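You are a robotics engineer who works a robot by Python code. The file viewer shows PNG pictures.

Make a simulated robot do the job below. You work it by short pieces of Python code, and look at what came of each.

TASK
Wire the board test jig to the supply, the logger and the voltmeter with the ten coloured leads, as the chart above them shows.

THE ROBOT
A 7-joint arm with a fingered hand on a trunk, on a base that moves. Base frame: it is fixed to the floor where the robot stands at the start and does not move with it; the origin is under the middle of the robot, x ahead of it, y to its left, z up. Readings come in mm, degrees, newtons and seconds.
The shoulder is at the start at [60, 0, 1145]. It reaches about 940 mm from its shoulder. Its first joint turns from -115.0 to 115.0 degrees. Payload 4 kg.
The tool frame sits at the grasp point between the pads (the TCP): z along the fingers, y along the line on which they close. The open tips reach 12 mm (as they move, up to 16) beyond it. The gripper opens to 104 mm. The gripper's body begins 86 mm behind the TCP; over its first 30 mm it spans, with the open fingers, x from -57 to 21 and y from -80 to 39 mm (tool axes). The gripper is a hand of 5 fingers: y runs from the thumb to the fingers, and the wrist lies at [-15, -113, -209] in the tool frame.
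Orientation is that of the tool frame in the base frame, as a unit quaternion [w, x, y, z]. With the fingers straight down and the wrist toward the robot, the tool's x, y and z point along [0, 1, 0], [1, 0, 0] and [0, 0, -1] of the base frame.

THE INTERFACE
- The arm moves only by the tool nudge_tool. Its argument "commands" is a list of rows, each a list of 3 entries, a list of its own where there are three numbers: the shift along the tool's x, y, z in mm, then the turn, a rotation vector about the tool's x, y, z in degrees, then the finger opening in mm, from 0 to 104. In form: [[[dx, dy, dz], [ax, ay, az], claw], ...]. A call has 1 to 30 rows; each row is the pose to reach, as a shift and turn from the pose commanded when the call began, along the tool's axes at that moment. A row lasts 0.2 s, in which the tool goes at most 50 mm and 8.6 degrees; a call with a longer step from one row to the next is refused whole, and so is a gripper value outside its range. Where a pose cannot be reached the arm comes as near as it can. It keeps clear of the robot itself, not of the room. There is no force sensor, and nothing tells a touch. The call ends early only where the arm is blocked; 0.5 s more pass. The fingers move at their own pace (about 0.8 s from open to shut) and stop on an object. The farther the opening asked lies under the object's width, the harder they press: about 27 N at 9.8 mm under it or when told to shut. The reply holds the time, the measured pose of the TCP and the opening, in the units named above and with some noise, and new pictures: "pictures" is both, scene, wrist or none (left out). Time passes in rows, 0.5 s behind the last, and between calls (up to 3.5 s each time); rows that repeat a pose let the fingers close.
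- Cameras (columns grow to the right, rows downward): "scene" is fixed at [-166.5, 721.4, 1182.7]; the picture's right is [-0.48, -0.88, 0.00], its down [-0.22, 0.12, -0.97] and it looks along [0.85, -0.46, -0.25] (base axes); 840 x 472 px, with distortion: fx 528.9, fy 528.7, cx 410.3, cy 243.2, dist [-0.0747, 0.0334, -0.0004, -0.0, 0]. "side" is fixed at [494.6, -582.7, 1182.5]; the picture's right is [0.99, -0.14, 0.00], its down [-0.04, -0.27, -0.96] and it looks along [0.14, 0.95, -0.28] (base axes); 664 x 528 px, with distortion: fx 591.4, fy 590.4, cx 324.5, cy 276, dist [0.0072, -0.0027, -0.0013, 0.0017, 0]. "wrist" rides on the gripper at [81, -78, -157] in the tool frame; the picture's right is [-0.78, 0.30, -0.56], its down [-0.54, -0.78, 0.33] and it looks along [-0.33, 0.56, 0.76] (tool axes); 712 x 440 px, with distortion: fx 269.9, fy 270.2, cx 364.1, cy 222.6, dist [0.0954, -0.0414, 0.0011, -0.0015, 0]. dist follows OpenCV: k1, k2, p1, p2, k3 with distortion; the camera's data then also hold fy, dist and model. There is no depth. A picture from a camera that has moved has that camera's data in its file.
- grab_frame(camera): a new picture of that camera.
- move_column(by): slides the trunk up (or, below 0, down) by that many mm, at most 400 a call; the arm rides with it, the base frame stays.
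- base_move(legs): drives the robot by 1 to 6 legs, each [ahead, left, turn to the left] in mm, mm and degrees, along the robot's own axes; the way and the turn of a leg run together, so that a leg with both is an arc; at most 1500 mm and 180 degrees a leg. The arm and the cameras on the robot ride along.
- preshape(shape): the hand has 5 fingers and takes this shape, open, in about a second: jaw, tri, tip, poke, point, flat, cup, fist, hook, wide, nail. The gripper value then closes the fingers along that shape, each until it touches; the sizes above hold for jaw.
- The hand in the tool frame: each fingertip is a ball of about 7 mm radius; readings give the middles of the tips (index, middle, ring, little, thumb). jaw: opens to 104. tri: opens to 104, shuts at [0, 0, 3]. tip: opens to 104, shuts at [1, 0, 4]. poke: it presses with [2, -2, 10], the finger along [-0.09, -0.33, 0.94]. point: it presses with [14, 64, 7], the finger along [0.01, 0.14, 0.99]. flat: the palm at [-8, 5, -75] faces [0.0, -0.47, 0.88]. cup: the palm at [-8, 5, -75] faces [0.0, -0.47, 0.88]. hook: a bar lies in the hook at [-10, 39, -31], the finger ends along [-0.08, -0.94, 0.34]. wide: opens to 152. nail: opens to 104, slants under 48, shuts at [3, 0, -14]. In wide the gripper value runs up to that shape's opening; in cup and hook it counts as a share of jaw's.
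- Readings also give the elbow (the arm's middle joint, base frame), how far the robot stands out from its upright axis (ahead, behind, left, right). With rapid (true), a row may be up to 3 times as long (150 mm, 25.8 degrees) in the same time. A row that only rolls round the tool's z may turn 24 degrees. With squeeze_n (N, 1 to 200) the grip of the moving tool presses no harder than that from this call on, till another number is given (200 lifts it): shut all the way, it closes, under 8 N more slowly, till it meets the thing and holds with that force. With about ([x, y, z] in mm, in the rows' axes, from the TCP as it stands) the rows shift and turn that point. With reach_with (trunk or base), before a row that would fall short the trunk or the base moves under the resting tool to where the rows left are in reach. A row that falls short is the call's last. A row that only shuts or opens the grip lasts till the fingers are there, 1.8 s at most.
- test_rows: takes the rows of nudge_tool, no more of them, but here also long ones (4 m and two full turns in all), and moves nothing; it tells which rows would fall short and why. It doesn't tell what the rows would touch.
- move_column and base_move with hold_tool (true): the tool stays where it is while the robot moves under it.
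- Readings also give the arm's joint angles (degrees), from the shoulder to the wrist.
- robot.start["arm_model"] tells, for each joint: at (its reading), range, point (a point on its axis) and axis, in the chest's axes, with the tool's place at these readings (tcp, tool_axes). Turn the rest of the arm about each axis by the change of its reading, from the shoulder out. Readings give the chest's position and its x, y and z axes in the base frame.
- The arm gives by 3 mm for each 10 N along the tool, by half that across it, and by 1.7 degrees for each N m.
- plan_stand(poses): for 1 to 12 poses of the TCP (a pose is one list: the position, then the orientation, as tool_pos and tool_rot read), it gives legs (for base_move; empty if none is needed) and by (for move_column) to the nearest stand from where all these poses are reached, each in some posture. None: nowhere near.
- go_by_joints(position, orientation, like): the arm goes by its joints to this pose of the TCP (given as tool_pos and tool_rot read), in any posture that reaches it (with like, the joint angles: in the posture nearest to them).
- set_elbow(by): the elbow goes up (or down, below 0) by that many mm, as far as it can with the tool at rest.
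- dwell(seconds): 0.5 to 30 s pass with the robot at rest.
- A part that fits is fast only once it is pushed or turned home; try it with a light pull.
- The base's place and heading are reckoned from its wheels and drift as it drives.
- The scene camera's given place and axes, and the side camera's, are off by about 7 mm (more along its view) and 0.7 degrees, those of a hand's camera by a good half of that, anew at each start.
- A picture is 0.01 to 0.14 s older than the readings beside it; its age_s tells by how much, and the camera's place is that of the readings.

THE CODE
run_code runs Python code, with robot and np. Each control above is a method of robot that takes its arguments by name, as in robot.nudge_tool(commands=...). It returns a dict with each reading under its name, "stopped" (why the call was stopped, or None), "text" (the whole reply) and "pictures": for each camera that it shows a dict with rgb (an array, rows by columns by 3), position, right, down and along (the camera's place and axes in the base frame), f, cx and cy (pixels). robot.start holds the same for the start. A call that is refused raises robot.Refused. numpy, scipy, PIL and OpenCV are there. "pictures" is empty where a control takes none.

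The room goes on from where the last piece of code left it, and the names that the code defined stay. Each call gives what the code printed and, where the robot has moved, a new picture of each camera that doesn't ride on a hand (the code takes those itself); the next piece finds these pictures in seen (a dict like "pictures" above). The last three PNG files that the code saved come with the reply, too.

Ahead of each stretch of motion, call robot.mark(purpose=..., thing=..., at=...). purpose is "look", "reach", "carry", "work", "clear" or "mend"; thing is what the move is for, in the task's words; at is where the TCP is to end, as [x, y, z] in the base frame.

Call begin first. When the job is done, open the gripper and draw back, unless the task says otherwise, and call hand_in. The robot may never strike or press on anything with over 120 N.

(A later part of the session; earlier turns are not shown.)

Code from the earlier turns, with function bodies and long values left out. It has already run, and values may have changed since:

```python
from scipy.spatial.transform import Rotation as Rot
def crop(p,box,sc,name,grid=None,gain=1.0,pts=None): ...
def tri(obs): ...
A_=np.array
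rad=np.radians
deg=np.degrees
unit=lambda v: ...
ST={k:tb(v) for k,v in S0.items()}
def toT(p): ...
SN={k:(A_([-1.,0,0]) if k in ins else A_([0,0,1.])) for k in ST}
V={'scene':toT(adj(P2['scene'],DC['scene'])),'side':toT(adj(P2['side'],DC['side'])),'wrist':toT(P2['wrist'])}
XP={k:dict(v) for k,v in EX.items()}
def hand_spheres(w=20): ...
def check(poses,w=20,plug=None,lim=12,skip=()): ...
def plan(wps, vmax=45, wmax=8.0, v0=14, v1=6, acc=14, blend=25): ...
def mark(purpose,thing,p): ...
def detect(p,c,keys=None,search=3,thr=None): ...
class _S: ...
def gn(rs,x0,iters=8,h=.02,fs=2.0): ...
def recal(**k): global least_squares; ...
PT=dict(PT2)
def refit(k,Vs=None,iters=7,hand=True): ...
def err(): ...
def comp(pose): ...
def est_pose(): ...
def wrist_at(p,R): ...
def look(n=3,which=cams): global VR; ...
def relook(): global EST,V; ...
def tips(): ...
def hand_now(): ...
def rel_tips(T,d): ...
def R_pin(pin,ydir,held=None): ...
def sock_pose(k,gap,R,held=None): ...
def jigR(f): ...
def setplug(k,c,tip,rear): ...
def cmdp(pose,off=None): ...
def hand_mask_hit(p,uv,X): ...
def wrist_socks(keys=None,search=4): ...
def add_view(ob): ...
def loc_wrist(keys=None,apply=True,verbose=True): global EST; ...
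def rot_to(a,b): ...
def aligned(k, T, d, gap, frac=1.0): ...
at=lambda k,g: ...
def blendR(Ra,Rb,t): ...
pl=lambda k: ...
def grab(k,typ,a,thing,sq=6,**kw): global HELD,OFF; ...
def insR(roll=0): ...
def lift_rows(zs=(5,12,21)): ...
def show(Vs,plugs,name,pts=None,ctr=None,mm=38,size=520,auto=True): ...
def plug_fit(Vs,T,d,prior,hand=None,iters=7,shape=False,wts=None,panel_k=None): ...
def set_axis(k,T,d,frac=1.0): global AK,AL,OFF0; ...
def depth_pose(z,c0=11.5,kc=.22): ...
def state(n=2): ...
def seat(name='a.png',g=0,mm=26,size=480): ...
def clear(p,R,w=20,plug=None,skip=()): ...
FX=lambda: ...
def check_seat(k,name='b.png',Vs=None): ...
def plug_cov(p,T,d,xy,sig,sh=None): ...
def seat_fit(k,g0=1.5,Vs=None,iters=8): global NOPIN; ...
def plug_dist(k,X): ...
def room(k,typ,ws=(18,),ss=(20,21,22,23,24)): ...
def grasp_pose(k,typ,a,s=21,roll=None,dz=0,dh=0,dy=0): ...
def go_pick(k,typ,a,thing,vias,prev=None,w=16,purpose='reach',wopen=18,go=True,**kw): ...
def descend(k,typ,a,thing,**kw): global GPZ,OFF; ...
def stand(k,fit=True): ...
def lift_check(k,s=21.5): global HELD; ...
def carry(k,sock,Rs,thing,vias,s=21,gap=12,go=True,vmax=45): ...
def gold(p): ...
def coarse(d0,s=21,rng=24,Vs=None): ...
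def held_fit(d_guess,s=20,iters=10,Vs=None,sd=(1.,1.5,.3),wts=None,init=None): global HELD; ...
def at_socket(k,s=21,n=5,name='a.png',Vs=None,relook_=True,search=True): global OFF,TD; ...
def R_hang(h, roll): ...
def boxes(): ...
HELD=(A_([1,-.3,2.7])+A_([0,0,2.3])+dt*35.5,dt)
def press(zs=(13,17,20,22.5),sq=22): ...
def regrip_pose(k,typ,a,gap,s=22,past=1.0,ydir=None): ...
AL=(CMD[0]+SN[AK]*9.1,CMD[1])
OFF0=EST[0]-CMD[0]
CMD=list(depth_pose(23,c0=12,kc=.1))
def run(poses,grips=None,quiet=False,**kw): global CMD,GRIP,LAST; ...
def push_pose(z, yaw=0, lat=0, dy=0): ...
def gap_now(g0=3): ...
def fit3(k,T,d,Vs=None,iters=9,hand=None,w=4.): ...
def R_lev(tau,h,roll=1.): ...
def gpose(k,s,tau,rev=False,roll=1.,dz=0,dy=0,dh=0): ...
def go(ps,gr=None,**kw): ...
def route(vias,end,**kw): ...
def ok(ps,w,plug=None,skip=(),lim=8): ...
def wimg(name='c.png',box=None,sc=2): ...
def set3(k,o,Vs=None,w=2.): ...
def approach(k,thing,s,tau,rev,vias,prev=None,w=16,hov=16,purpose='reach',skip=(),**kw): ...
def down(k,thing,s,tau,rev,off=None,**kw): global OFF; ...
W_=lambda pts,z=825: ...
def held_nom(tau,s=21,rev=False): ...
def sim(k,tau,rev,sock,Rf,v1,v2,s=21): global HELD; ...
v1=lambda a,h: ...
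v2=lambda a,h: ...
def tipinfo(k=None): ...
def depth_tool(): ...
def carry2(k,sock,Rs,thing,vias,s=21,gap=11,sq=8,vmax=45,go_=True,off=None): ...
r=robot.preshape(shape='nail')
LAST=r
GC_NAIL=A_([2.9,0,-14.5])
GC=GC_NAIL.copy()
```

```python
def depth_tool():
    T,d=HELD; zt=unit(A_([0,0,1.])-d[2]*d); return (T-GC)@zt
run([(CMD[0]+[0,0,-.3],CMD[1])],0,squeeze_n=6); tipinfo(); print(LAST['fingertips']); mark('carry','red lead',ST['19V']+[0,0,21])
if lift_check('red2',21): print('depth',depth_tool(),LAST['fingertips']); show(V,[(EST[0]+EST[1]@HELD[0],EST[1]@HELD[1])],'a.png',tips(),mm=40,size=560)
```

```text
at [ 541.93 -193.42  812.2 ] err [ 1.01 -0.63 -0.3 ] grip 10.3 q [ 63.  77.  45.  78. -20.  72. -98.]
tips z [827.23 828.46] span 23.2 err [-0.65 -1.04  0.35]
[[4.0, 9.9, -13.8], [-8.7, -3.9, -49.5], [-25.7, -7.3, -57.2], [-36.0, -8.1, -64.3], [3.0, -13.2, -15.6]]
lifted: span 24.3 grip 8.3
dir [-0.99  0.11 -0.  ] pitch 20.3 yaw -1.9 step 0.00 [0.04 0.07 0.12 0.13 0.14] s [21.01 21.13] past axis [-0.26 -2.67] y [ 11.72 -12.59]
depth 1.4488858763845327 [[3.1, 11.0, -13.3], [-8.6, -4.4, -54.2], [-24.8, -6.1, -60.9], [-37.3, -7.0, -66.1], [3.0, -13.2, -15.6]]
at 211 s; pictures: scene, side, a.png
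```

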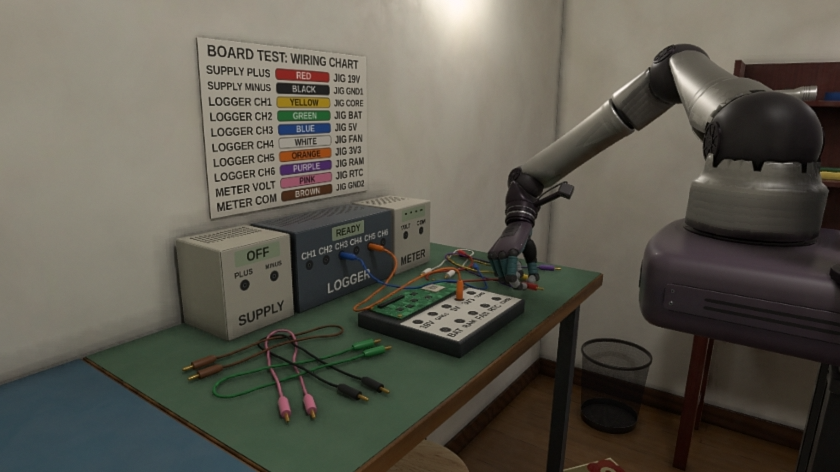

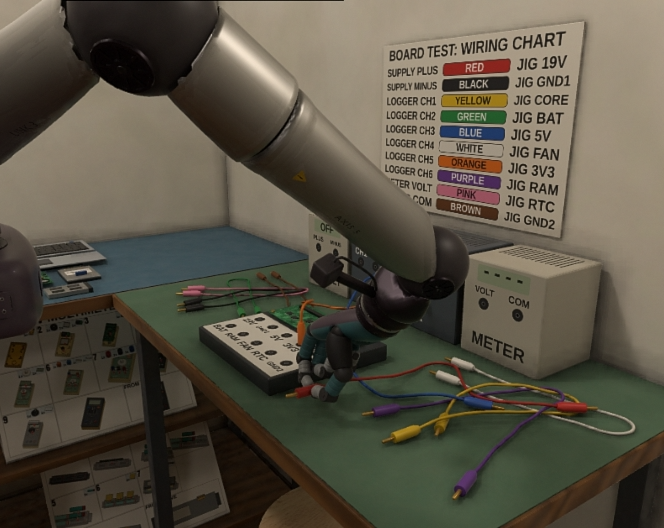

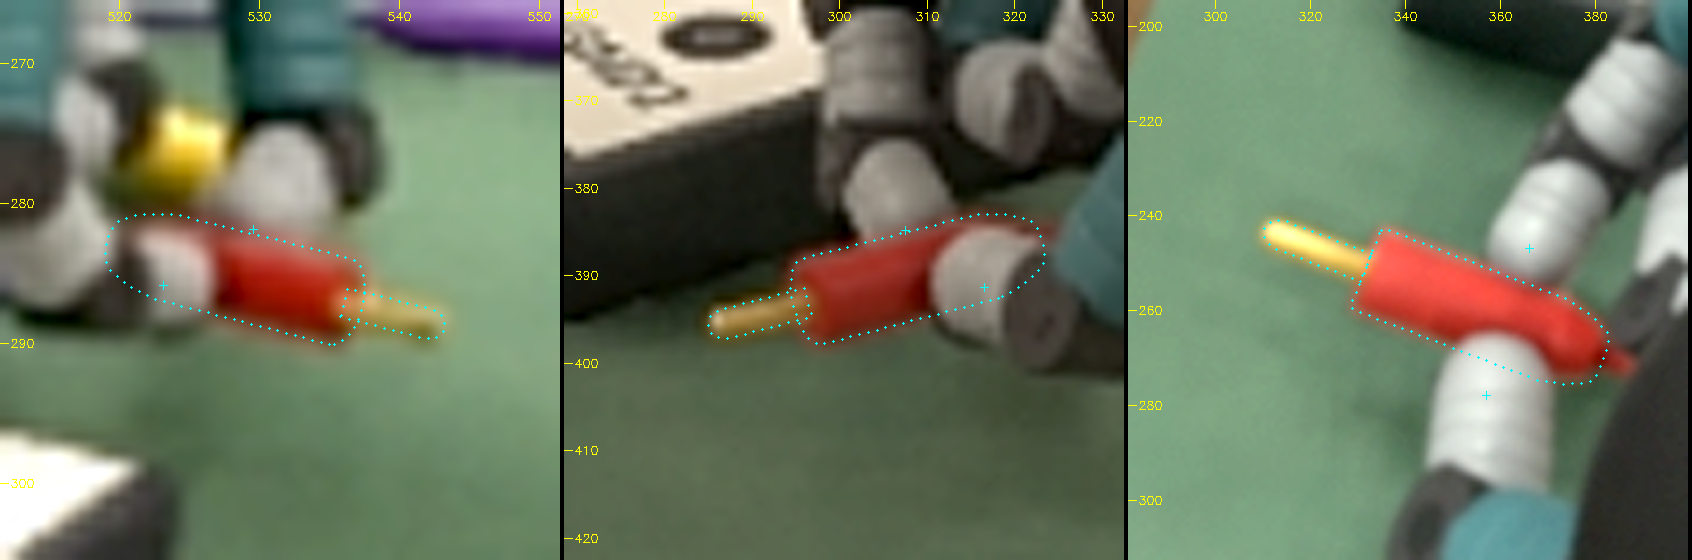

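```python
look(8); loc_wrist(verbose=False)
c=tips().mean(0)+[5,0,25]
show(V,[],'a.png',tips(),mm=62,size=640,ctr=c)
```

```text
at 211 s; pictures: a.png
```

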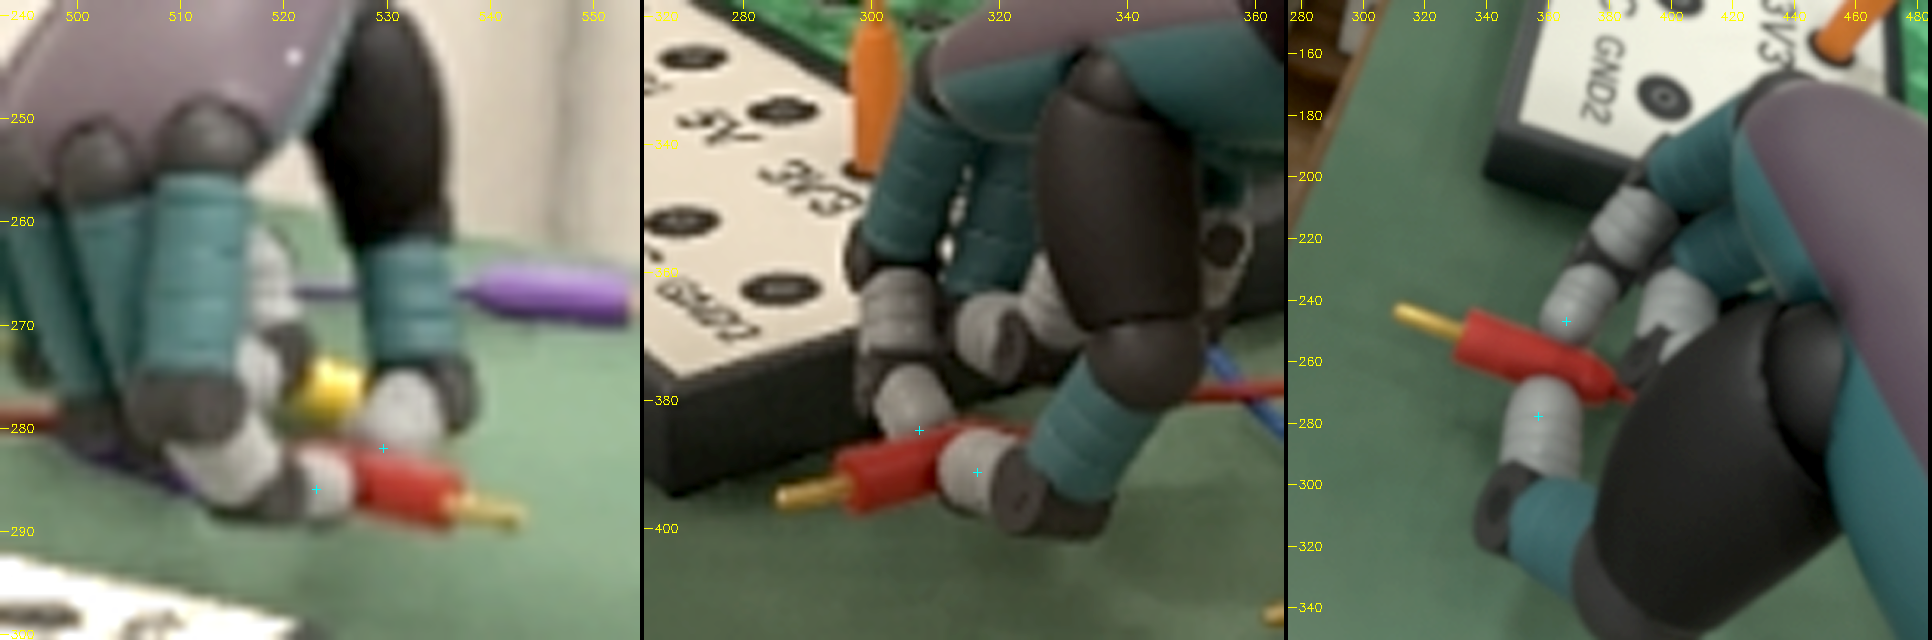

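```python
J={'idx DIP':dict(scene=(518,285.5),side=(304,377),wrist=(380,228)),'idx PIP':dict(scene=(510.5,277.5),side=(303,358),wrist=(398,203)),'idx MCP':dict(scene=(513,253),side=(314,329)),
'th IP':dict(scene=(534,276.5),side=(328.5,394),wrist=(354,309)),'th MCP':dict(side=(342.5,374),wrist=(391,330)),'th CMC':dict(side=(338,331),wrist=(447,268)),'mid DIP':dict(side=(319,370),wrist=(395,258))}
for k,o in J.items():
    X,e=tri([(V[c],uv) for c,uv in o.items()]); print(k,(X-EST[0])@EST[1],np.abs(e).max())
```

```text
idx DIP [  1.65  26.53 -17.88] 2.2
idx PIP [  2.27  41.86 -36.29] 1.3
idx MCP [  9.37  27.36 -80.18] 0.4
th IP [  1.02 -34.24 -22.22] 1.7
th MCP [ -3.95 -43.59 -52.47] 0.4
th CMC [ 12.55 -30.27 -98.21] 1.1
mid DIP [ -2.76   1.09 -38.16] 3.1
at 211 s; pictures: none, as the robot has not moved
```

```python
_hs_tip=hand_spheres; SHAPE='nail'
def hand_spheres(w=20):
    S0=_hs_tip(w)
    if SHAPE!='nail': return S0
    S=[s for s in S0 if s[2] not in('index','thumb')]; e=(w-9)/2
    def cap(a,b,ra,rb,nm,n=4):
        for t in np.linspace(0,1,n): S.append((A_(a)*(1-t)+A_(b)*t,ra*(1-t)+rb*t,nm))
    it,di,pi,mc=[3.3,11.5+e,-13.7],[2,27+e,-18.5],[2.5,42+e*.6,-37],[9,29,-80]
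    cap(it,di,6.5,7.5,'index',5); cap(di,pi,7.5,9,'index',6); cap(pi,mc,9,10,'index',6)
    tt,ip,tm,cm=[3,-13-e,-15.5],[1,-34-e,-22.5],[-4,-44-e*.6,-52],[12,-30,-98]
    cap(tt,ip,7.3,8.5,'thumb',6); cap(A_(ip)+[-3,0,0],A_(ip)+[3,0,0],8.5,8.5,'thumb',2); cap(ip,tm,9,11,'thumb',6); cap(tm,cm,12,16,'thumb',5)
    return S
_hand_now=hand_now
hov=cmdp(sock_pose('19V',11,jigR(0)),A_([-.4,-.8,-.4]))
ps=route([(CMD[0]+[8,8,55],.25),([590,-75,942],.7),(hov[0]+[0,-32,32],.97)],hov,v0=10,v1=4,acc=10)
print(check([sock_pose('19V',-15,jigR(0))],10,lim=25))
if ok(ps,10,HELD,('red2',),lim=14):
    go(ps[:4],0,squeeze_n=10); ft=A_(LAST['fingertips'])[[0,4]]; sp=np.linalg.norm(ft[0]-ft[1]); print('span',sp)
    if sp>20:
        PT.pop('red2'); go(ps[4:],0); at_socket('19V',s=21); print('depth',depth_tool()); wimg()
```

```text
{('jig', 'thumb'): (13.4, 0), ('jig', 'index'): (14.5, 0), ('table', 'cam'): (17.7, 0), ('pcb', 'index'): (23.7, 0), ('pcb', 'thumb'): (24.4, 0)}
16 {('jig', 'pin'): (11.4, 15)} reach ok
at [ 547.24 -188.    880.2 ] err [ 0.03 -1.5  -0.55] grip 8.1 q [  76.   67.   55.   94.  -20.   60. -105.]
span 22.316585760371144
at [625.37  69.83 892.1 ] err [-0.86 -0.84  0.77] grip 6.9 q [  70.   94.   54.  129.  -43.  -26. -142.]
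loc ['GND1', '5V', 'BAT', 'RAM', 'CH1', 'CH2'] -> [-2.03 -0.54 -0.39 -0.07 -0.09 -0.03] max res px 0.3
est-cmd [-2.45 -1.07 -0.42]
dir [-0.19  0.01 -0.98] pitch 9.5 yaw -1.1 step 0.00 [0.25 0.13 0.07 0.16 0.27] s [20.23 19.87] past axis [-6.24 -7.31] y [  9.51 -13.12]
tip-socket [-3.59  2.12 11.31] angle 10.8
depth 6.634918482228036
at 216 s; pictures: scene, side, a.png, c.png
```

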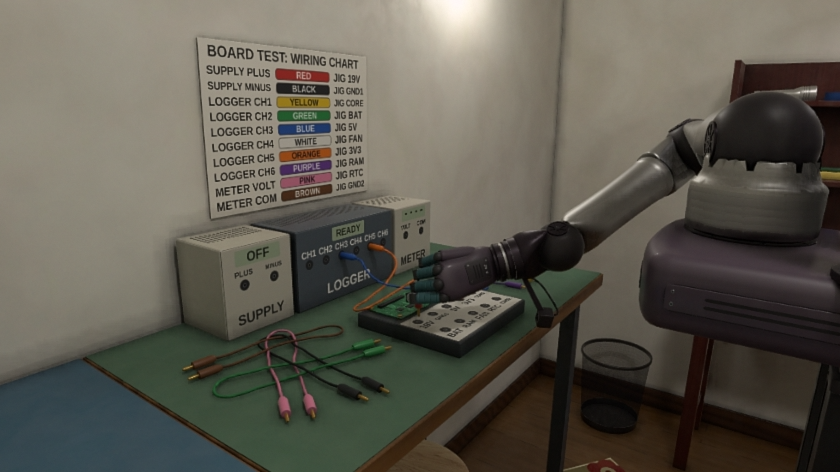

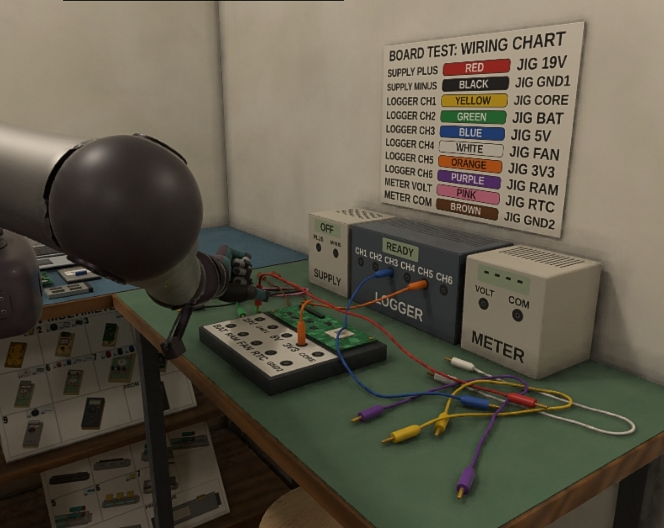

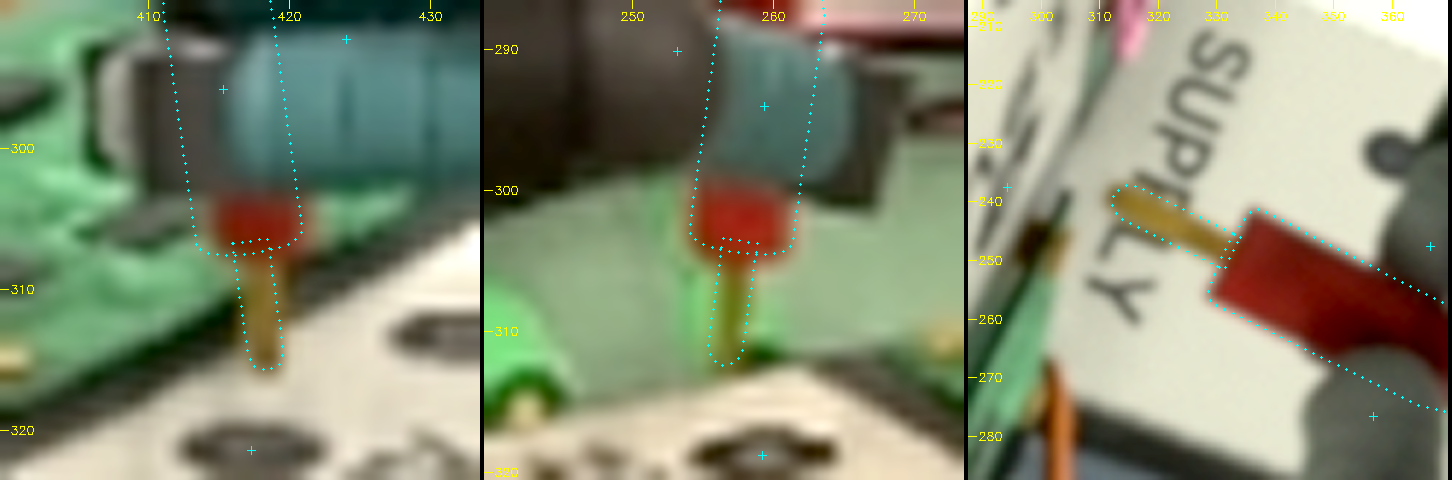

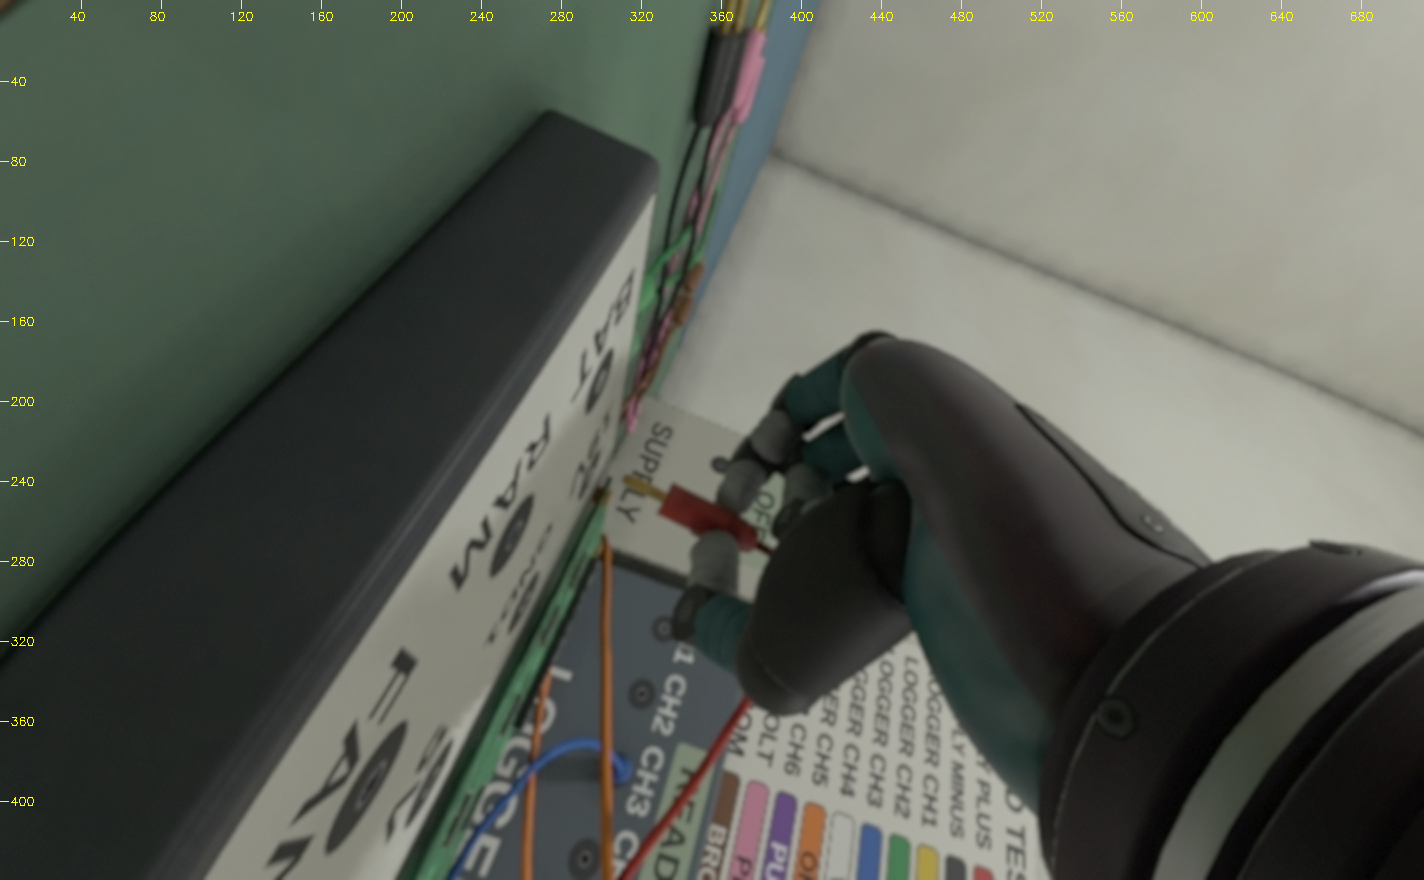

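```python
look(10); ob=loc_wrist(); print(LAST['fingertips'],LAST['grip_width'])
Jt=A_([[2,27,-18.5],[2.3,42,-36.3],[9.4,27.4,-80],[1,-34,-22.2],[-4,-43.6,-52.5],[3.3,11.5,-13.7],[3,-13,-15.5]])
T,d=TD
show(V,[(T,d)],'a.png',EST[0]+Jt@EST[1].T,mm=50,size=640,ctr=T-d*30)
crop(V['side'],(330,330,650,510),5,'b.png',grid=20,gain=1.4)
```

```text
loc ['GND1', '5V', 'BAT', 'RAM', 'CH1', 'CH2'] -> [-2.04 -0.53 -0.39 -0.07 -0.09 -0.03] max res px 0.3
[[3.1, 10.2, -14.1], [-9.5, -3.2, -56.6], [-25.5, -5.3, -63.8], [-36.8, -5.8, -68.8], [3.2, -12.4, -15.1]] 6.9
at 216 s; pictures: a.png, b.png
```

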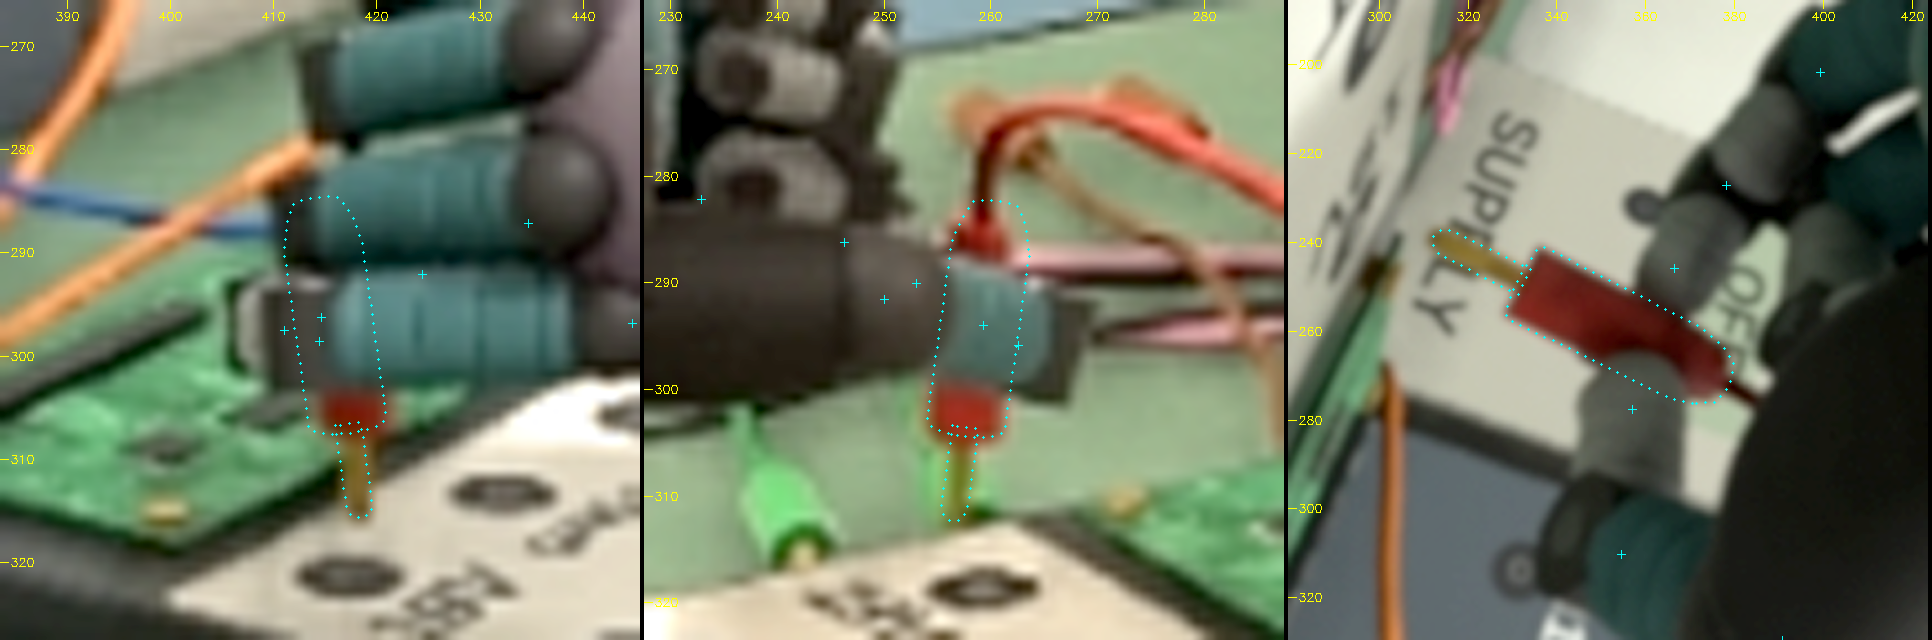

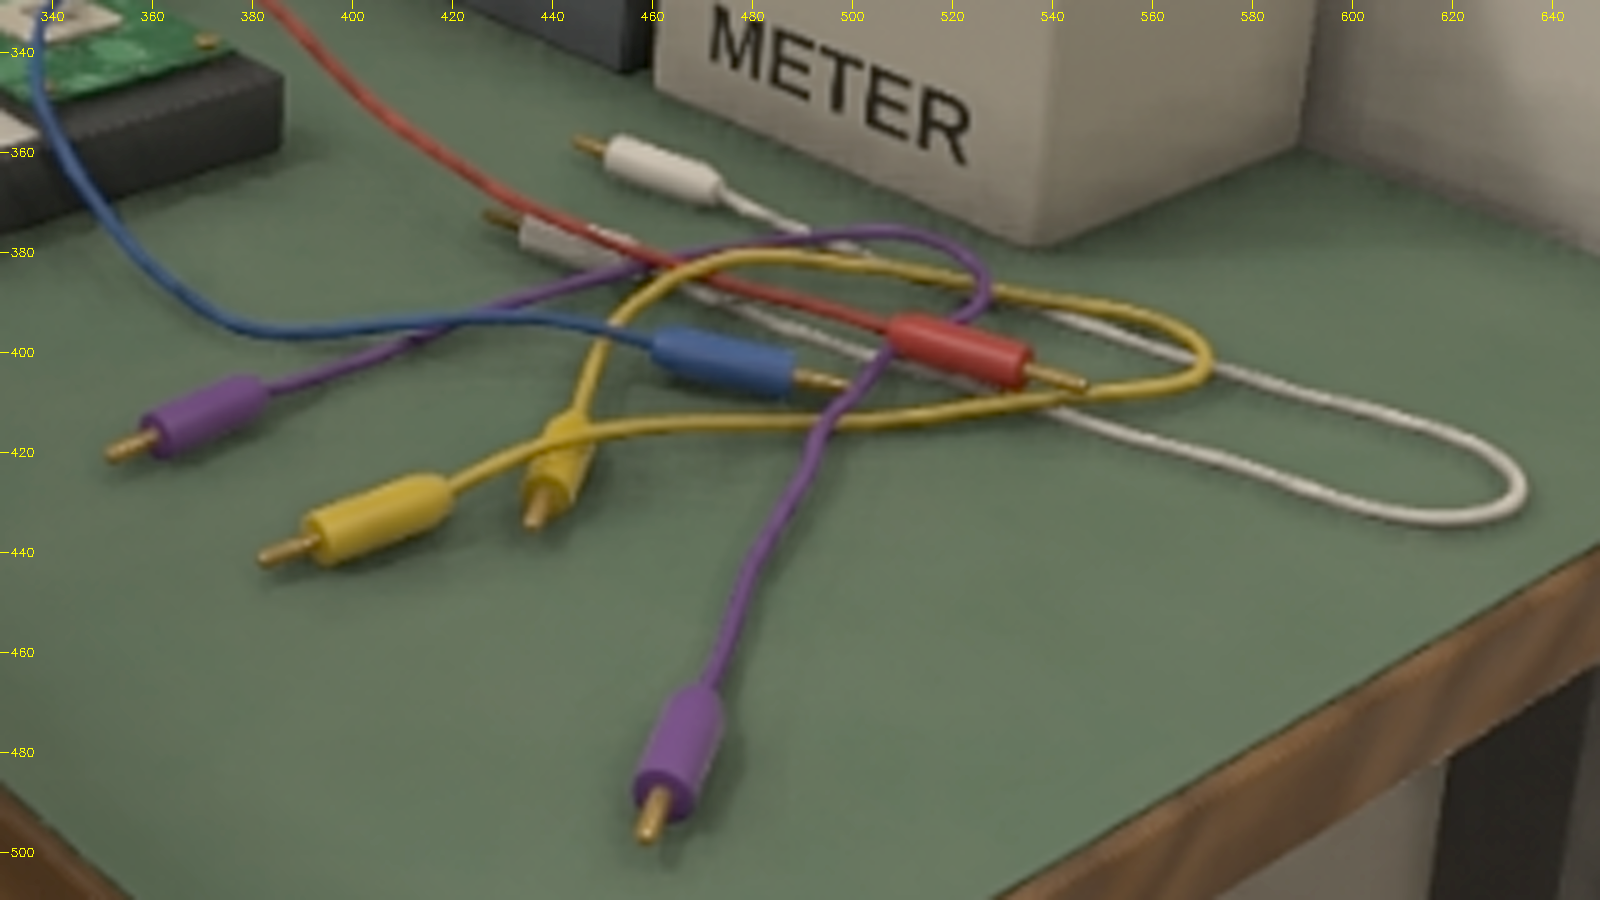

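```python
_loc0=loc_wrist
def loc_wrist(keys=None,apply=True,verbose=True):
    c=V['wrist']['position']; keys=[k for k in (keys or ST) if unit(c-ST[k])@SN[k]>.3]
    return _loc0(keys,apply,verbose) if keys else {}
DEP=1.5
def held_fit(d_guess,s=20,iters=10,Vs=None,sd=(.7,.8,.3),wts=None,init=None):
    global HELD
    p,R=EST; ft=tips(); y=R[:,1]; d0=unit(d_guess); zt=unit(R[:,2]-(R[:,2]@d0)*d0); m=p+R@(GC+[0,-1.,0])+zt*DEP
    def pr(T,d):
        v=m-T; e=v-(v@d)*d; return np.r_[e@y/sd[0],(e-(e@y)*y)/sd[1],(d-d0)/sd[2],(-v@d-15-s)/4]
    T0_,d1=init if init is not None else (m+d0*(15+s),d0)
    T,d,inf=plug_fit(Vs or V,T0_,d1,pr,hand_now(),iters=iters,wts=wts)
    HELD=((T-p)@R,d@R); v=ft-T; zt=unit(R[:,2]-(R[:,2]@d)*d)
    print('dir',d,'pitch %.1f yaw %.1f'%(deg(np.arcsin(HELD[1][2])),deg(np.arcsin(HELD[1][1]))),'step %.2f'%inf['step'],inf['sd'],'s',-v@d-15,'past axis',v@zt,'y',v@y); return T,d
relook(); loc_wrist(); print(EST[0]-CMD[0]); d0=unit([-.08,0,-1]); T,d=held_fit(d0,s=21,iters=12,init=(TD[0],d0),sd=(.5,.3,.3)); print(T-ST['19V'],deg(np.arccos(-d[2])),depth_tool())
show(V,[(T,d)],'a.png',ST['19V'][None],mm=36,size=600,ctr=T-d*22)
```

```text
loc ['CH1', 'CH2'] -> [-0.05 -0.2   0.13  0.02 -0.01 -0.02] max res px 0.2
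[-0.46 -0.73  0.1 ]
dir [-0.11  0.06 -0.99] pitch 14.0 yaw 1.7 step 0.00 [0.18 0.1  0.07 0.13 0.23] s [20.54 21.36] past axis [-2.3  -3.13] y [ 10.41 -12.19]
[-2.98  2.01 11.55] 7.275926728889405 2.5662322817460144
at 216 s; pictures: a.png
```

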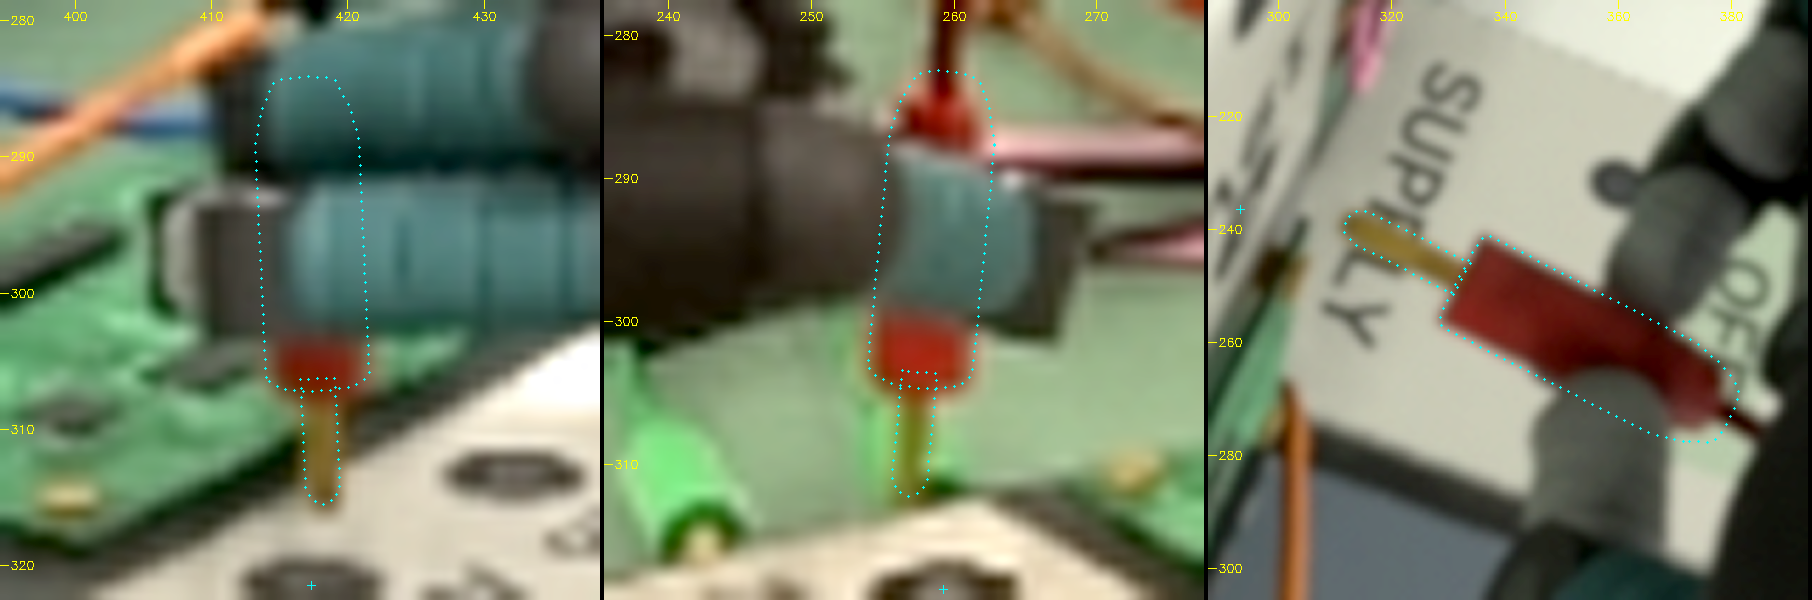

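```python
def set_axis2(k,T,d,keep=0.):
    # keep: degrees of the pitch error that are left for the socket to pivot out
    global AL,AK,OFF0,DL,SS,XP
    n=SN[k]; p,R=EST; y=R[:,1]; rv=Rot.from_matrix(rot_to(d,-n)).as_rotvec(); ry=rv@y; rv=rv-y*np.sign(ry)*min(abs(ry),rad(keep)); dR=Rot.from_rotvec(rv).as_matrix()
    m=p+R@GC; SS=(T-m)@d-15; X=T-d*(15+SS); d1=dR@d
    AL=(ST[k]+n*(15+SS)+dR@(CMD[0]-X),dR@CMD[1]); DL=-(15+SS)*(d1-(d1@n)*n); AK=k; OFF0=EST[0]-CMD[0]; XP=(X-p)@R
    print('s %.1f'%SS,'turn',deg(rv),'DL',DL,check([push_pose(15)],10,lim=12))
def enter(thing,zs=((-6,1),(-2,1),(1,1),(4,.8),(6.5,.3),(8,0))):
    mark('work',thing,push_pose(15)[0]); ps=[(push_pose(z)[0]+DL*f,AL[1]) for z,f in zs]
    a=deg(Rot.from_matrix(AL[1]@CMD[1].T).magnitude())
    if a>7: ps=plan([CMD,ps[0]],wmax=6,vmax=20,v0=20,v1=20)[:-1]+ps
    run(ps,0,quiet=True); state(3); seat(g=15-zs[-1][0])
T=T+d*.6; set_axis2('19V',T,d,keep=5); enter('red lead')
```

```text
s 21.7 turn [-3.56 -1.34  0.16] DL [ 3.2 -0.  -0. ] {}
  give -0.0 (lat -0.5, y 0.4) tips over panel [26.93 30.24] past axis [-2.45 -4.27] y [  9.93 -11.97]
at 218 s; pictures: scene, side, a.png
```

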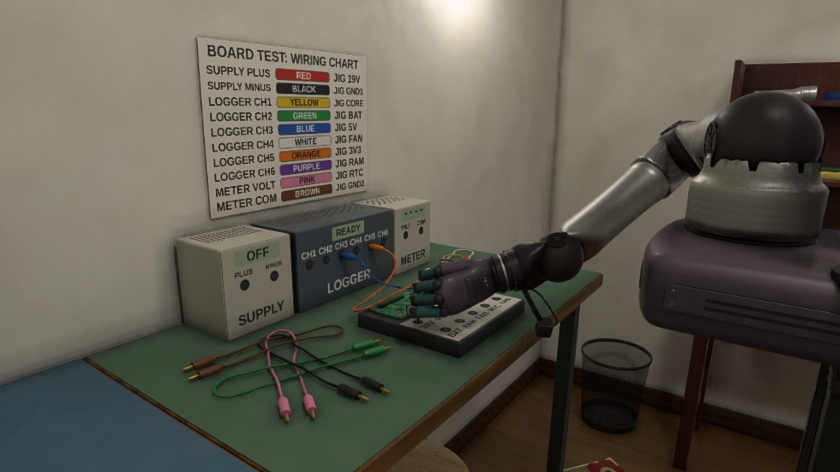

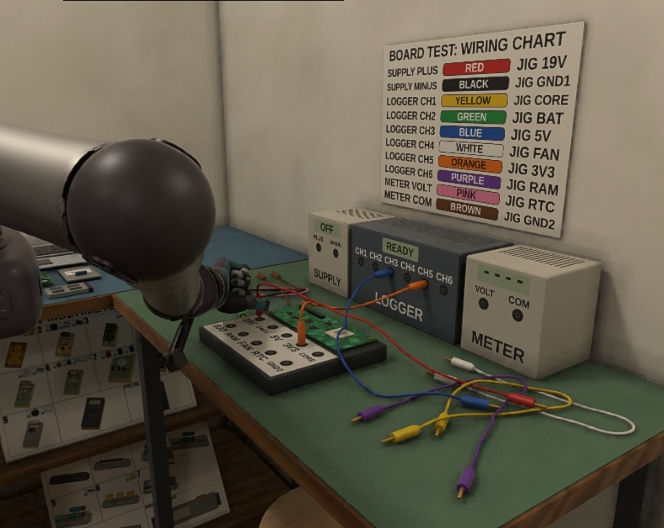

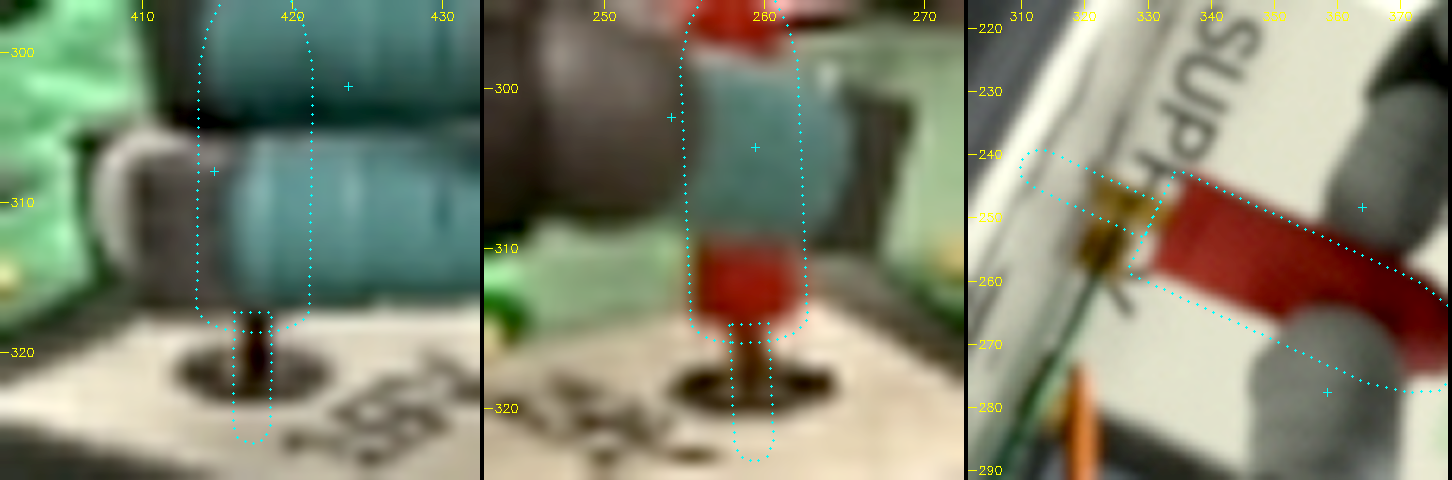

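```python
run([push_pose(8,0,.7),push_pose(11,1,.9),push_pose(14.5,2,1),push_pose(18,3,1)],0,quiet=True,squeeze_n=22); state(3); print(LAST['fingertips'],LAST['grip_width']); seat(g=3)
```

```text
loc: none
  give 1.6 (lat -0.1, y 0.9) tips over panel [20.72 21.69] past axis [-1.2  -3.03] y [10.33 -9.62]
[[2.7, 8.8, -14.0], [-8.5, -2.1, -58.7], [-24.7, -4.1, -64.5], [-37.1, -5.5, -70.2], [2.0, -11.1, -16.4]] 6.1
at 219 s; pictures: scene, side, a.png
```

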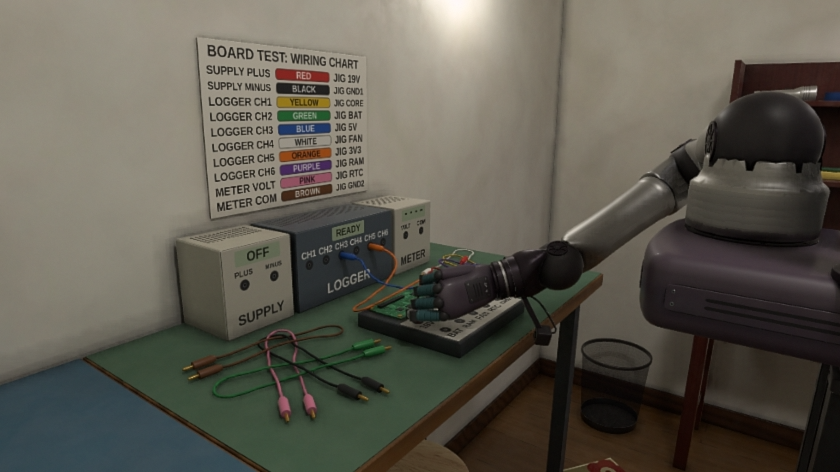

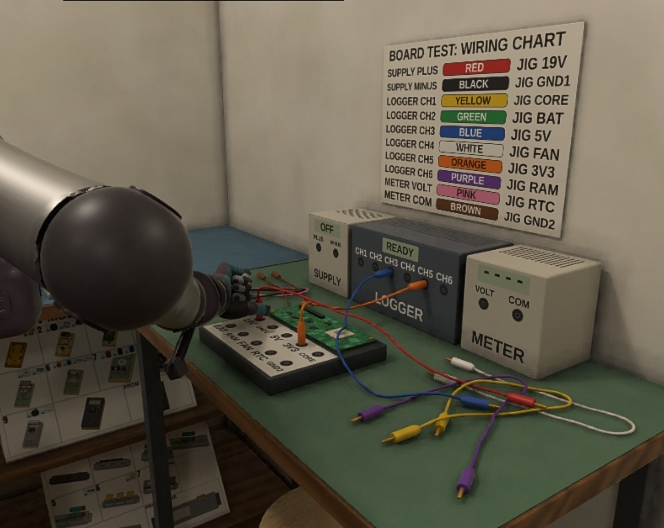

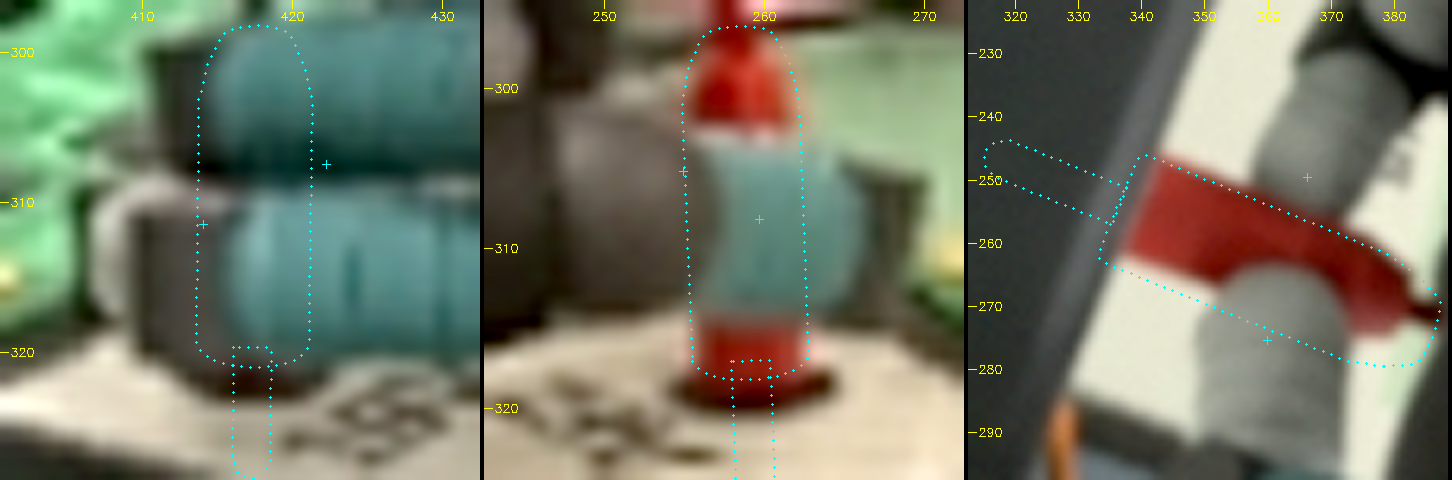

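```python
look(6); loc_wrist(verbose=False); print('gap wrist',gap_now(.5)); seat_fit('19V',.5,{'side':V['side']})
run([push_pose(15.5,3,1),push_pose(13.3,3,1)],0,quiet=True); state(5); print('gap wrist',gap_now(.5)); seat_fit('19V',.5,{'side':V['side']}); seat(g=0)
```

```text
loc: none
  gap 7.6 dir [-0.44 -0.23 -0.87] step 0.02 [0.35 0.18 0.09 0.18 0.26]
gap wrist 7.606170822059653
  gap -1.5 dir [-0.03 -0.01 -1.  ] step 0.11 [1.   1.75 0.73 2.12 1.31]
  give -0.1 (lat 0.5, y 0.5) tips over panel [21.49 22.84] past axis [ 0.05 -2.68] y [ 10.31 -10.66]
  gap 4.9 dir [-0.32 -0.16 -0.93] step 0.00 [0.35 0.18 0.08 0.23 0.35]
gap wrist 4.906963446136274
  gap 1.3 dir [-0.01  0.02 -1.  ] step 0.00 [1.06 1.8  0.84 2.2  1.39]
at 220 s; pictures: scene, side, a.png
```

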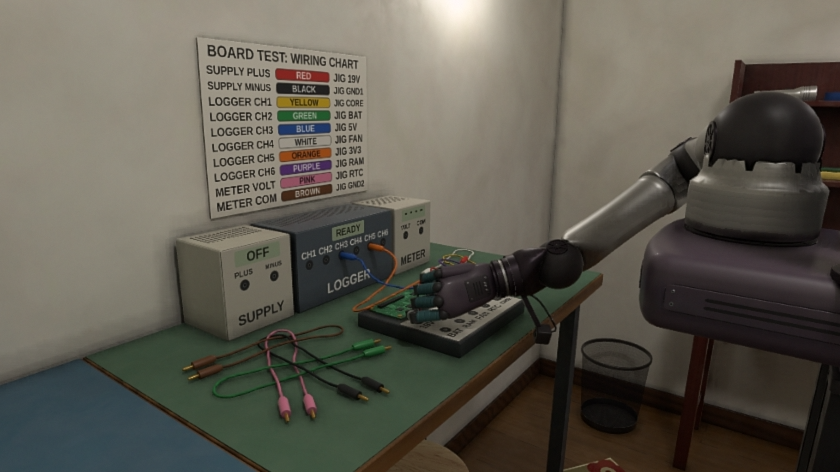

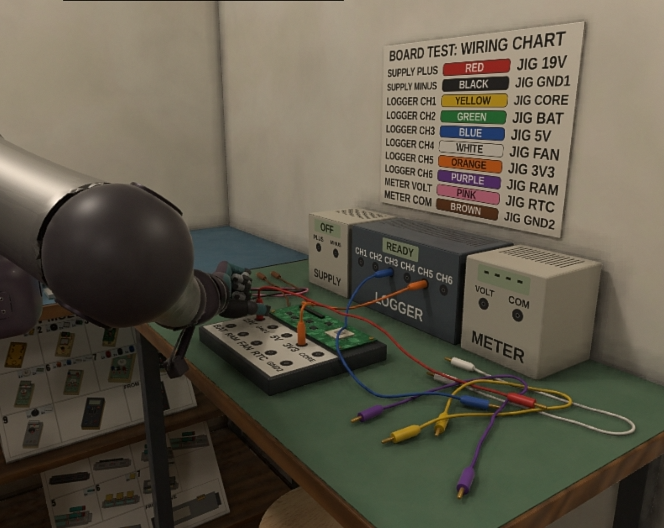

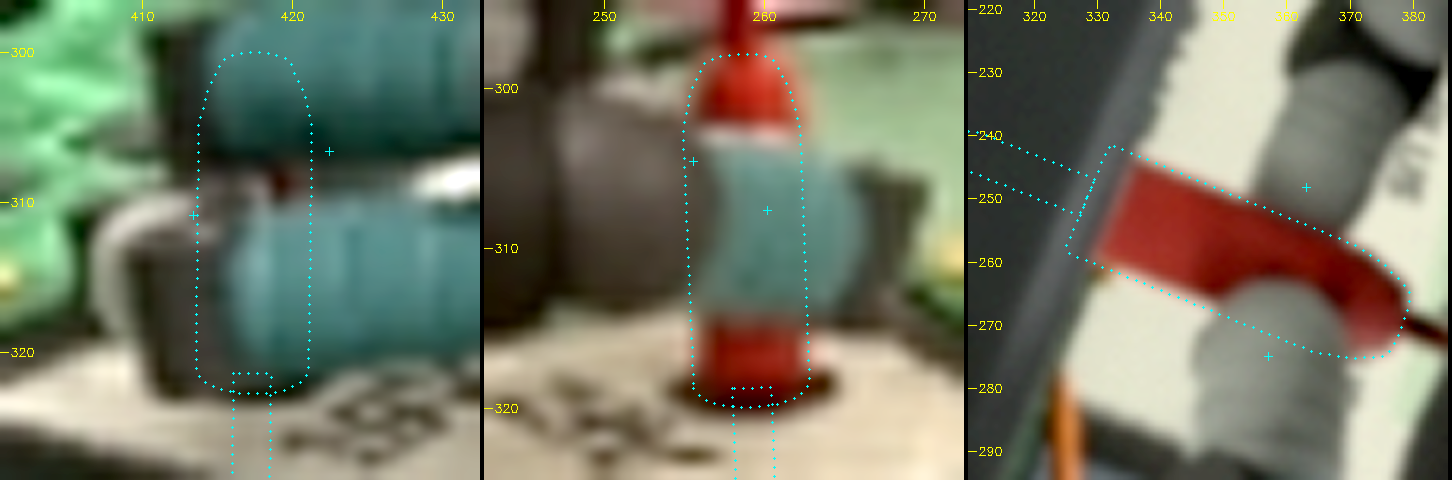

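```python
run([push_pose(11,3,1)],0,quiet=True); state(5); seat_fit('19V',.5,{'side':V['side']}); seat(g=0)
```

```text
give -0.8 (lat 0.5, y 0.1) tips over panel [23.04 22.7 ] past axis [ 0.07 -2.91] y [  9.86 -12.12]
  gap 1.4 dir [-0.04  0.04 -1.  ] step 0.00 [1.13 1.82 0.83 2.23 1.51]
at 221 s; pictures: scene, side, a.png
```

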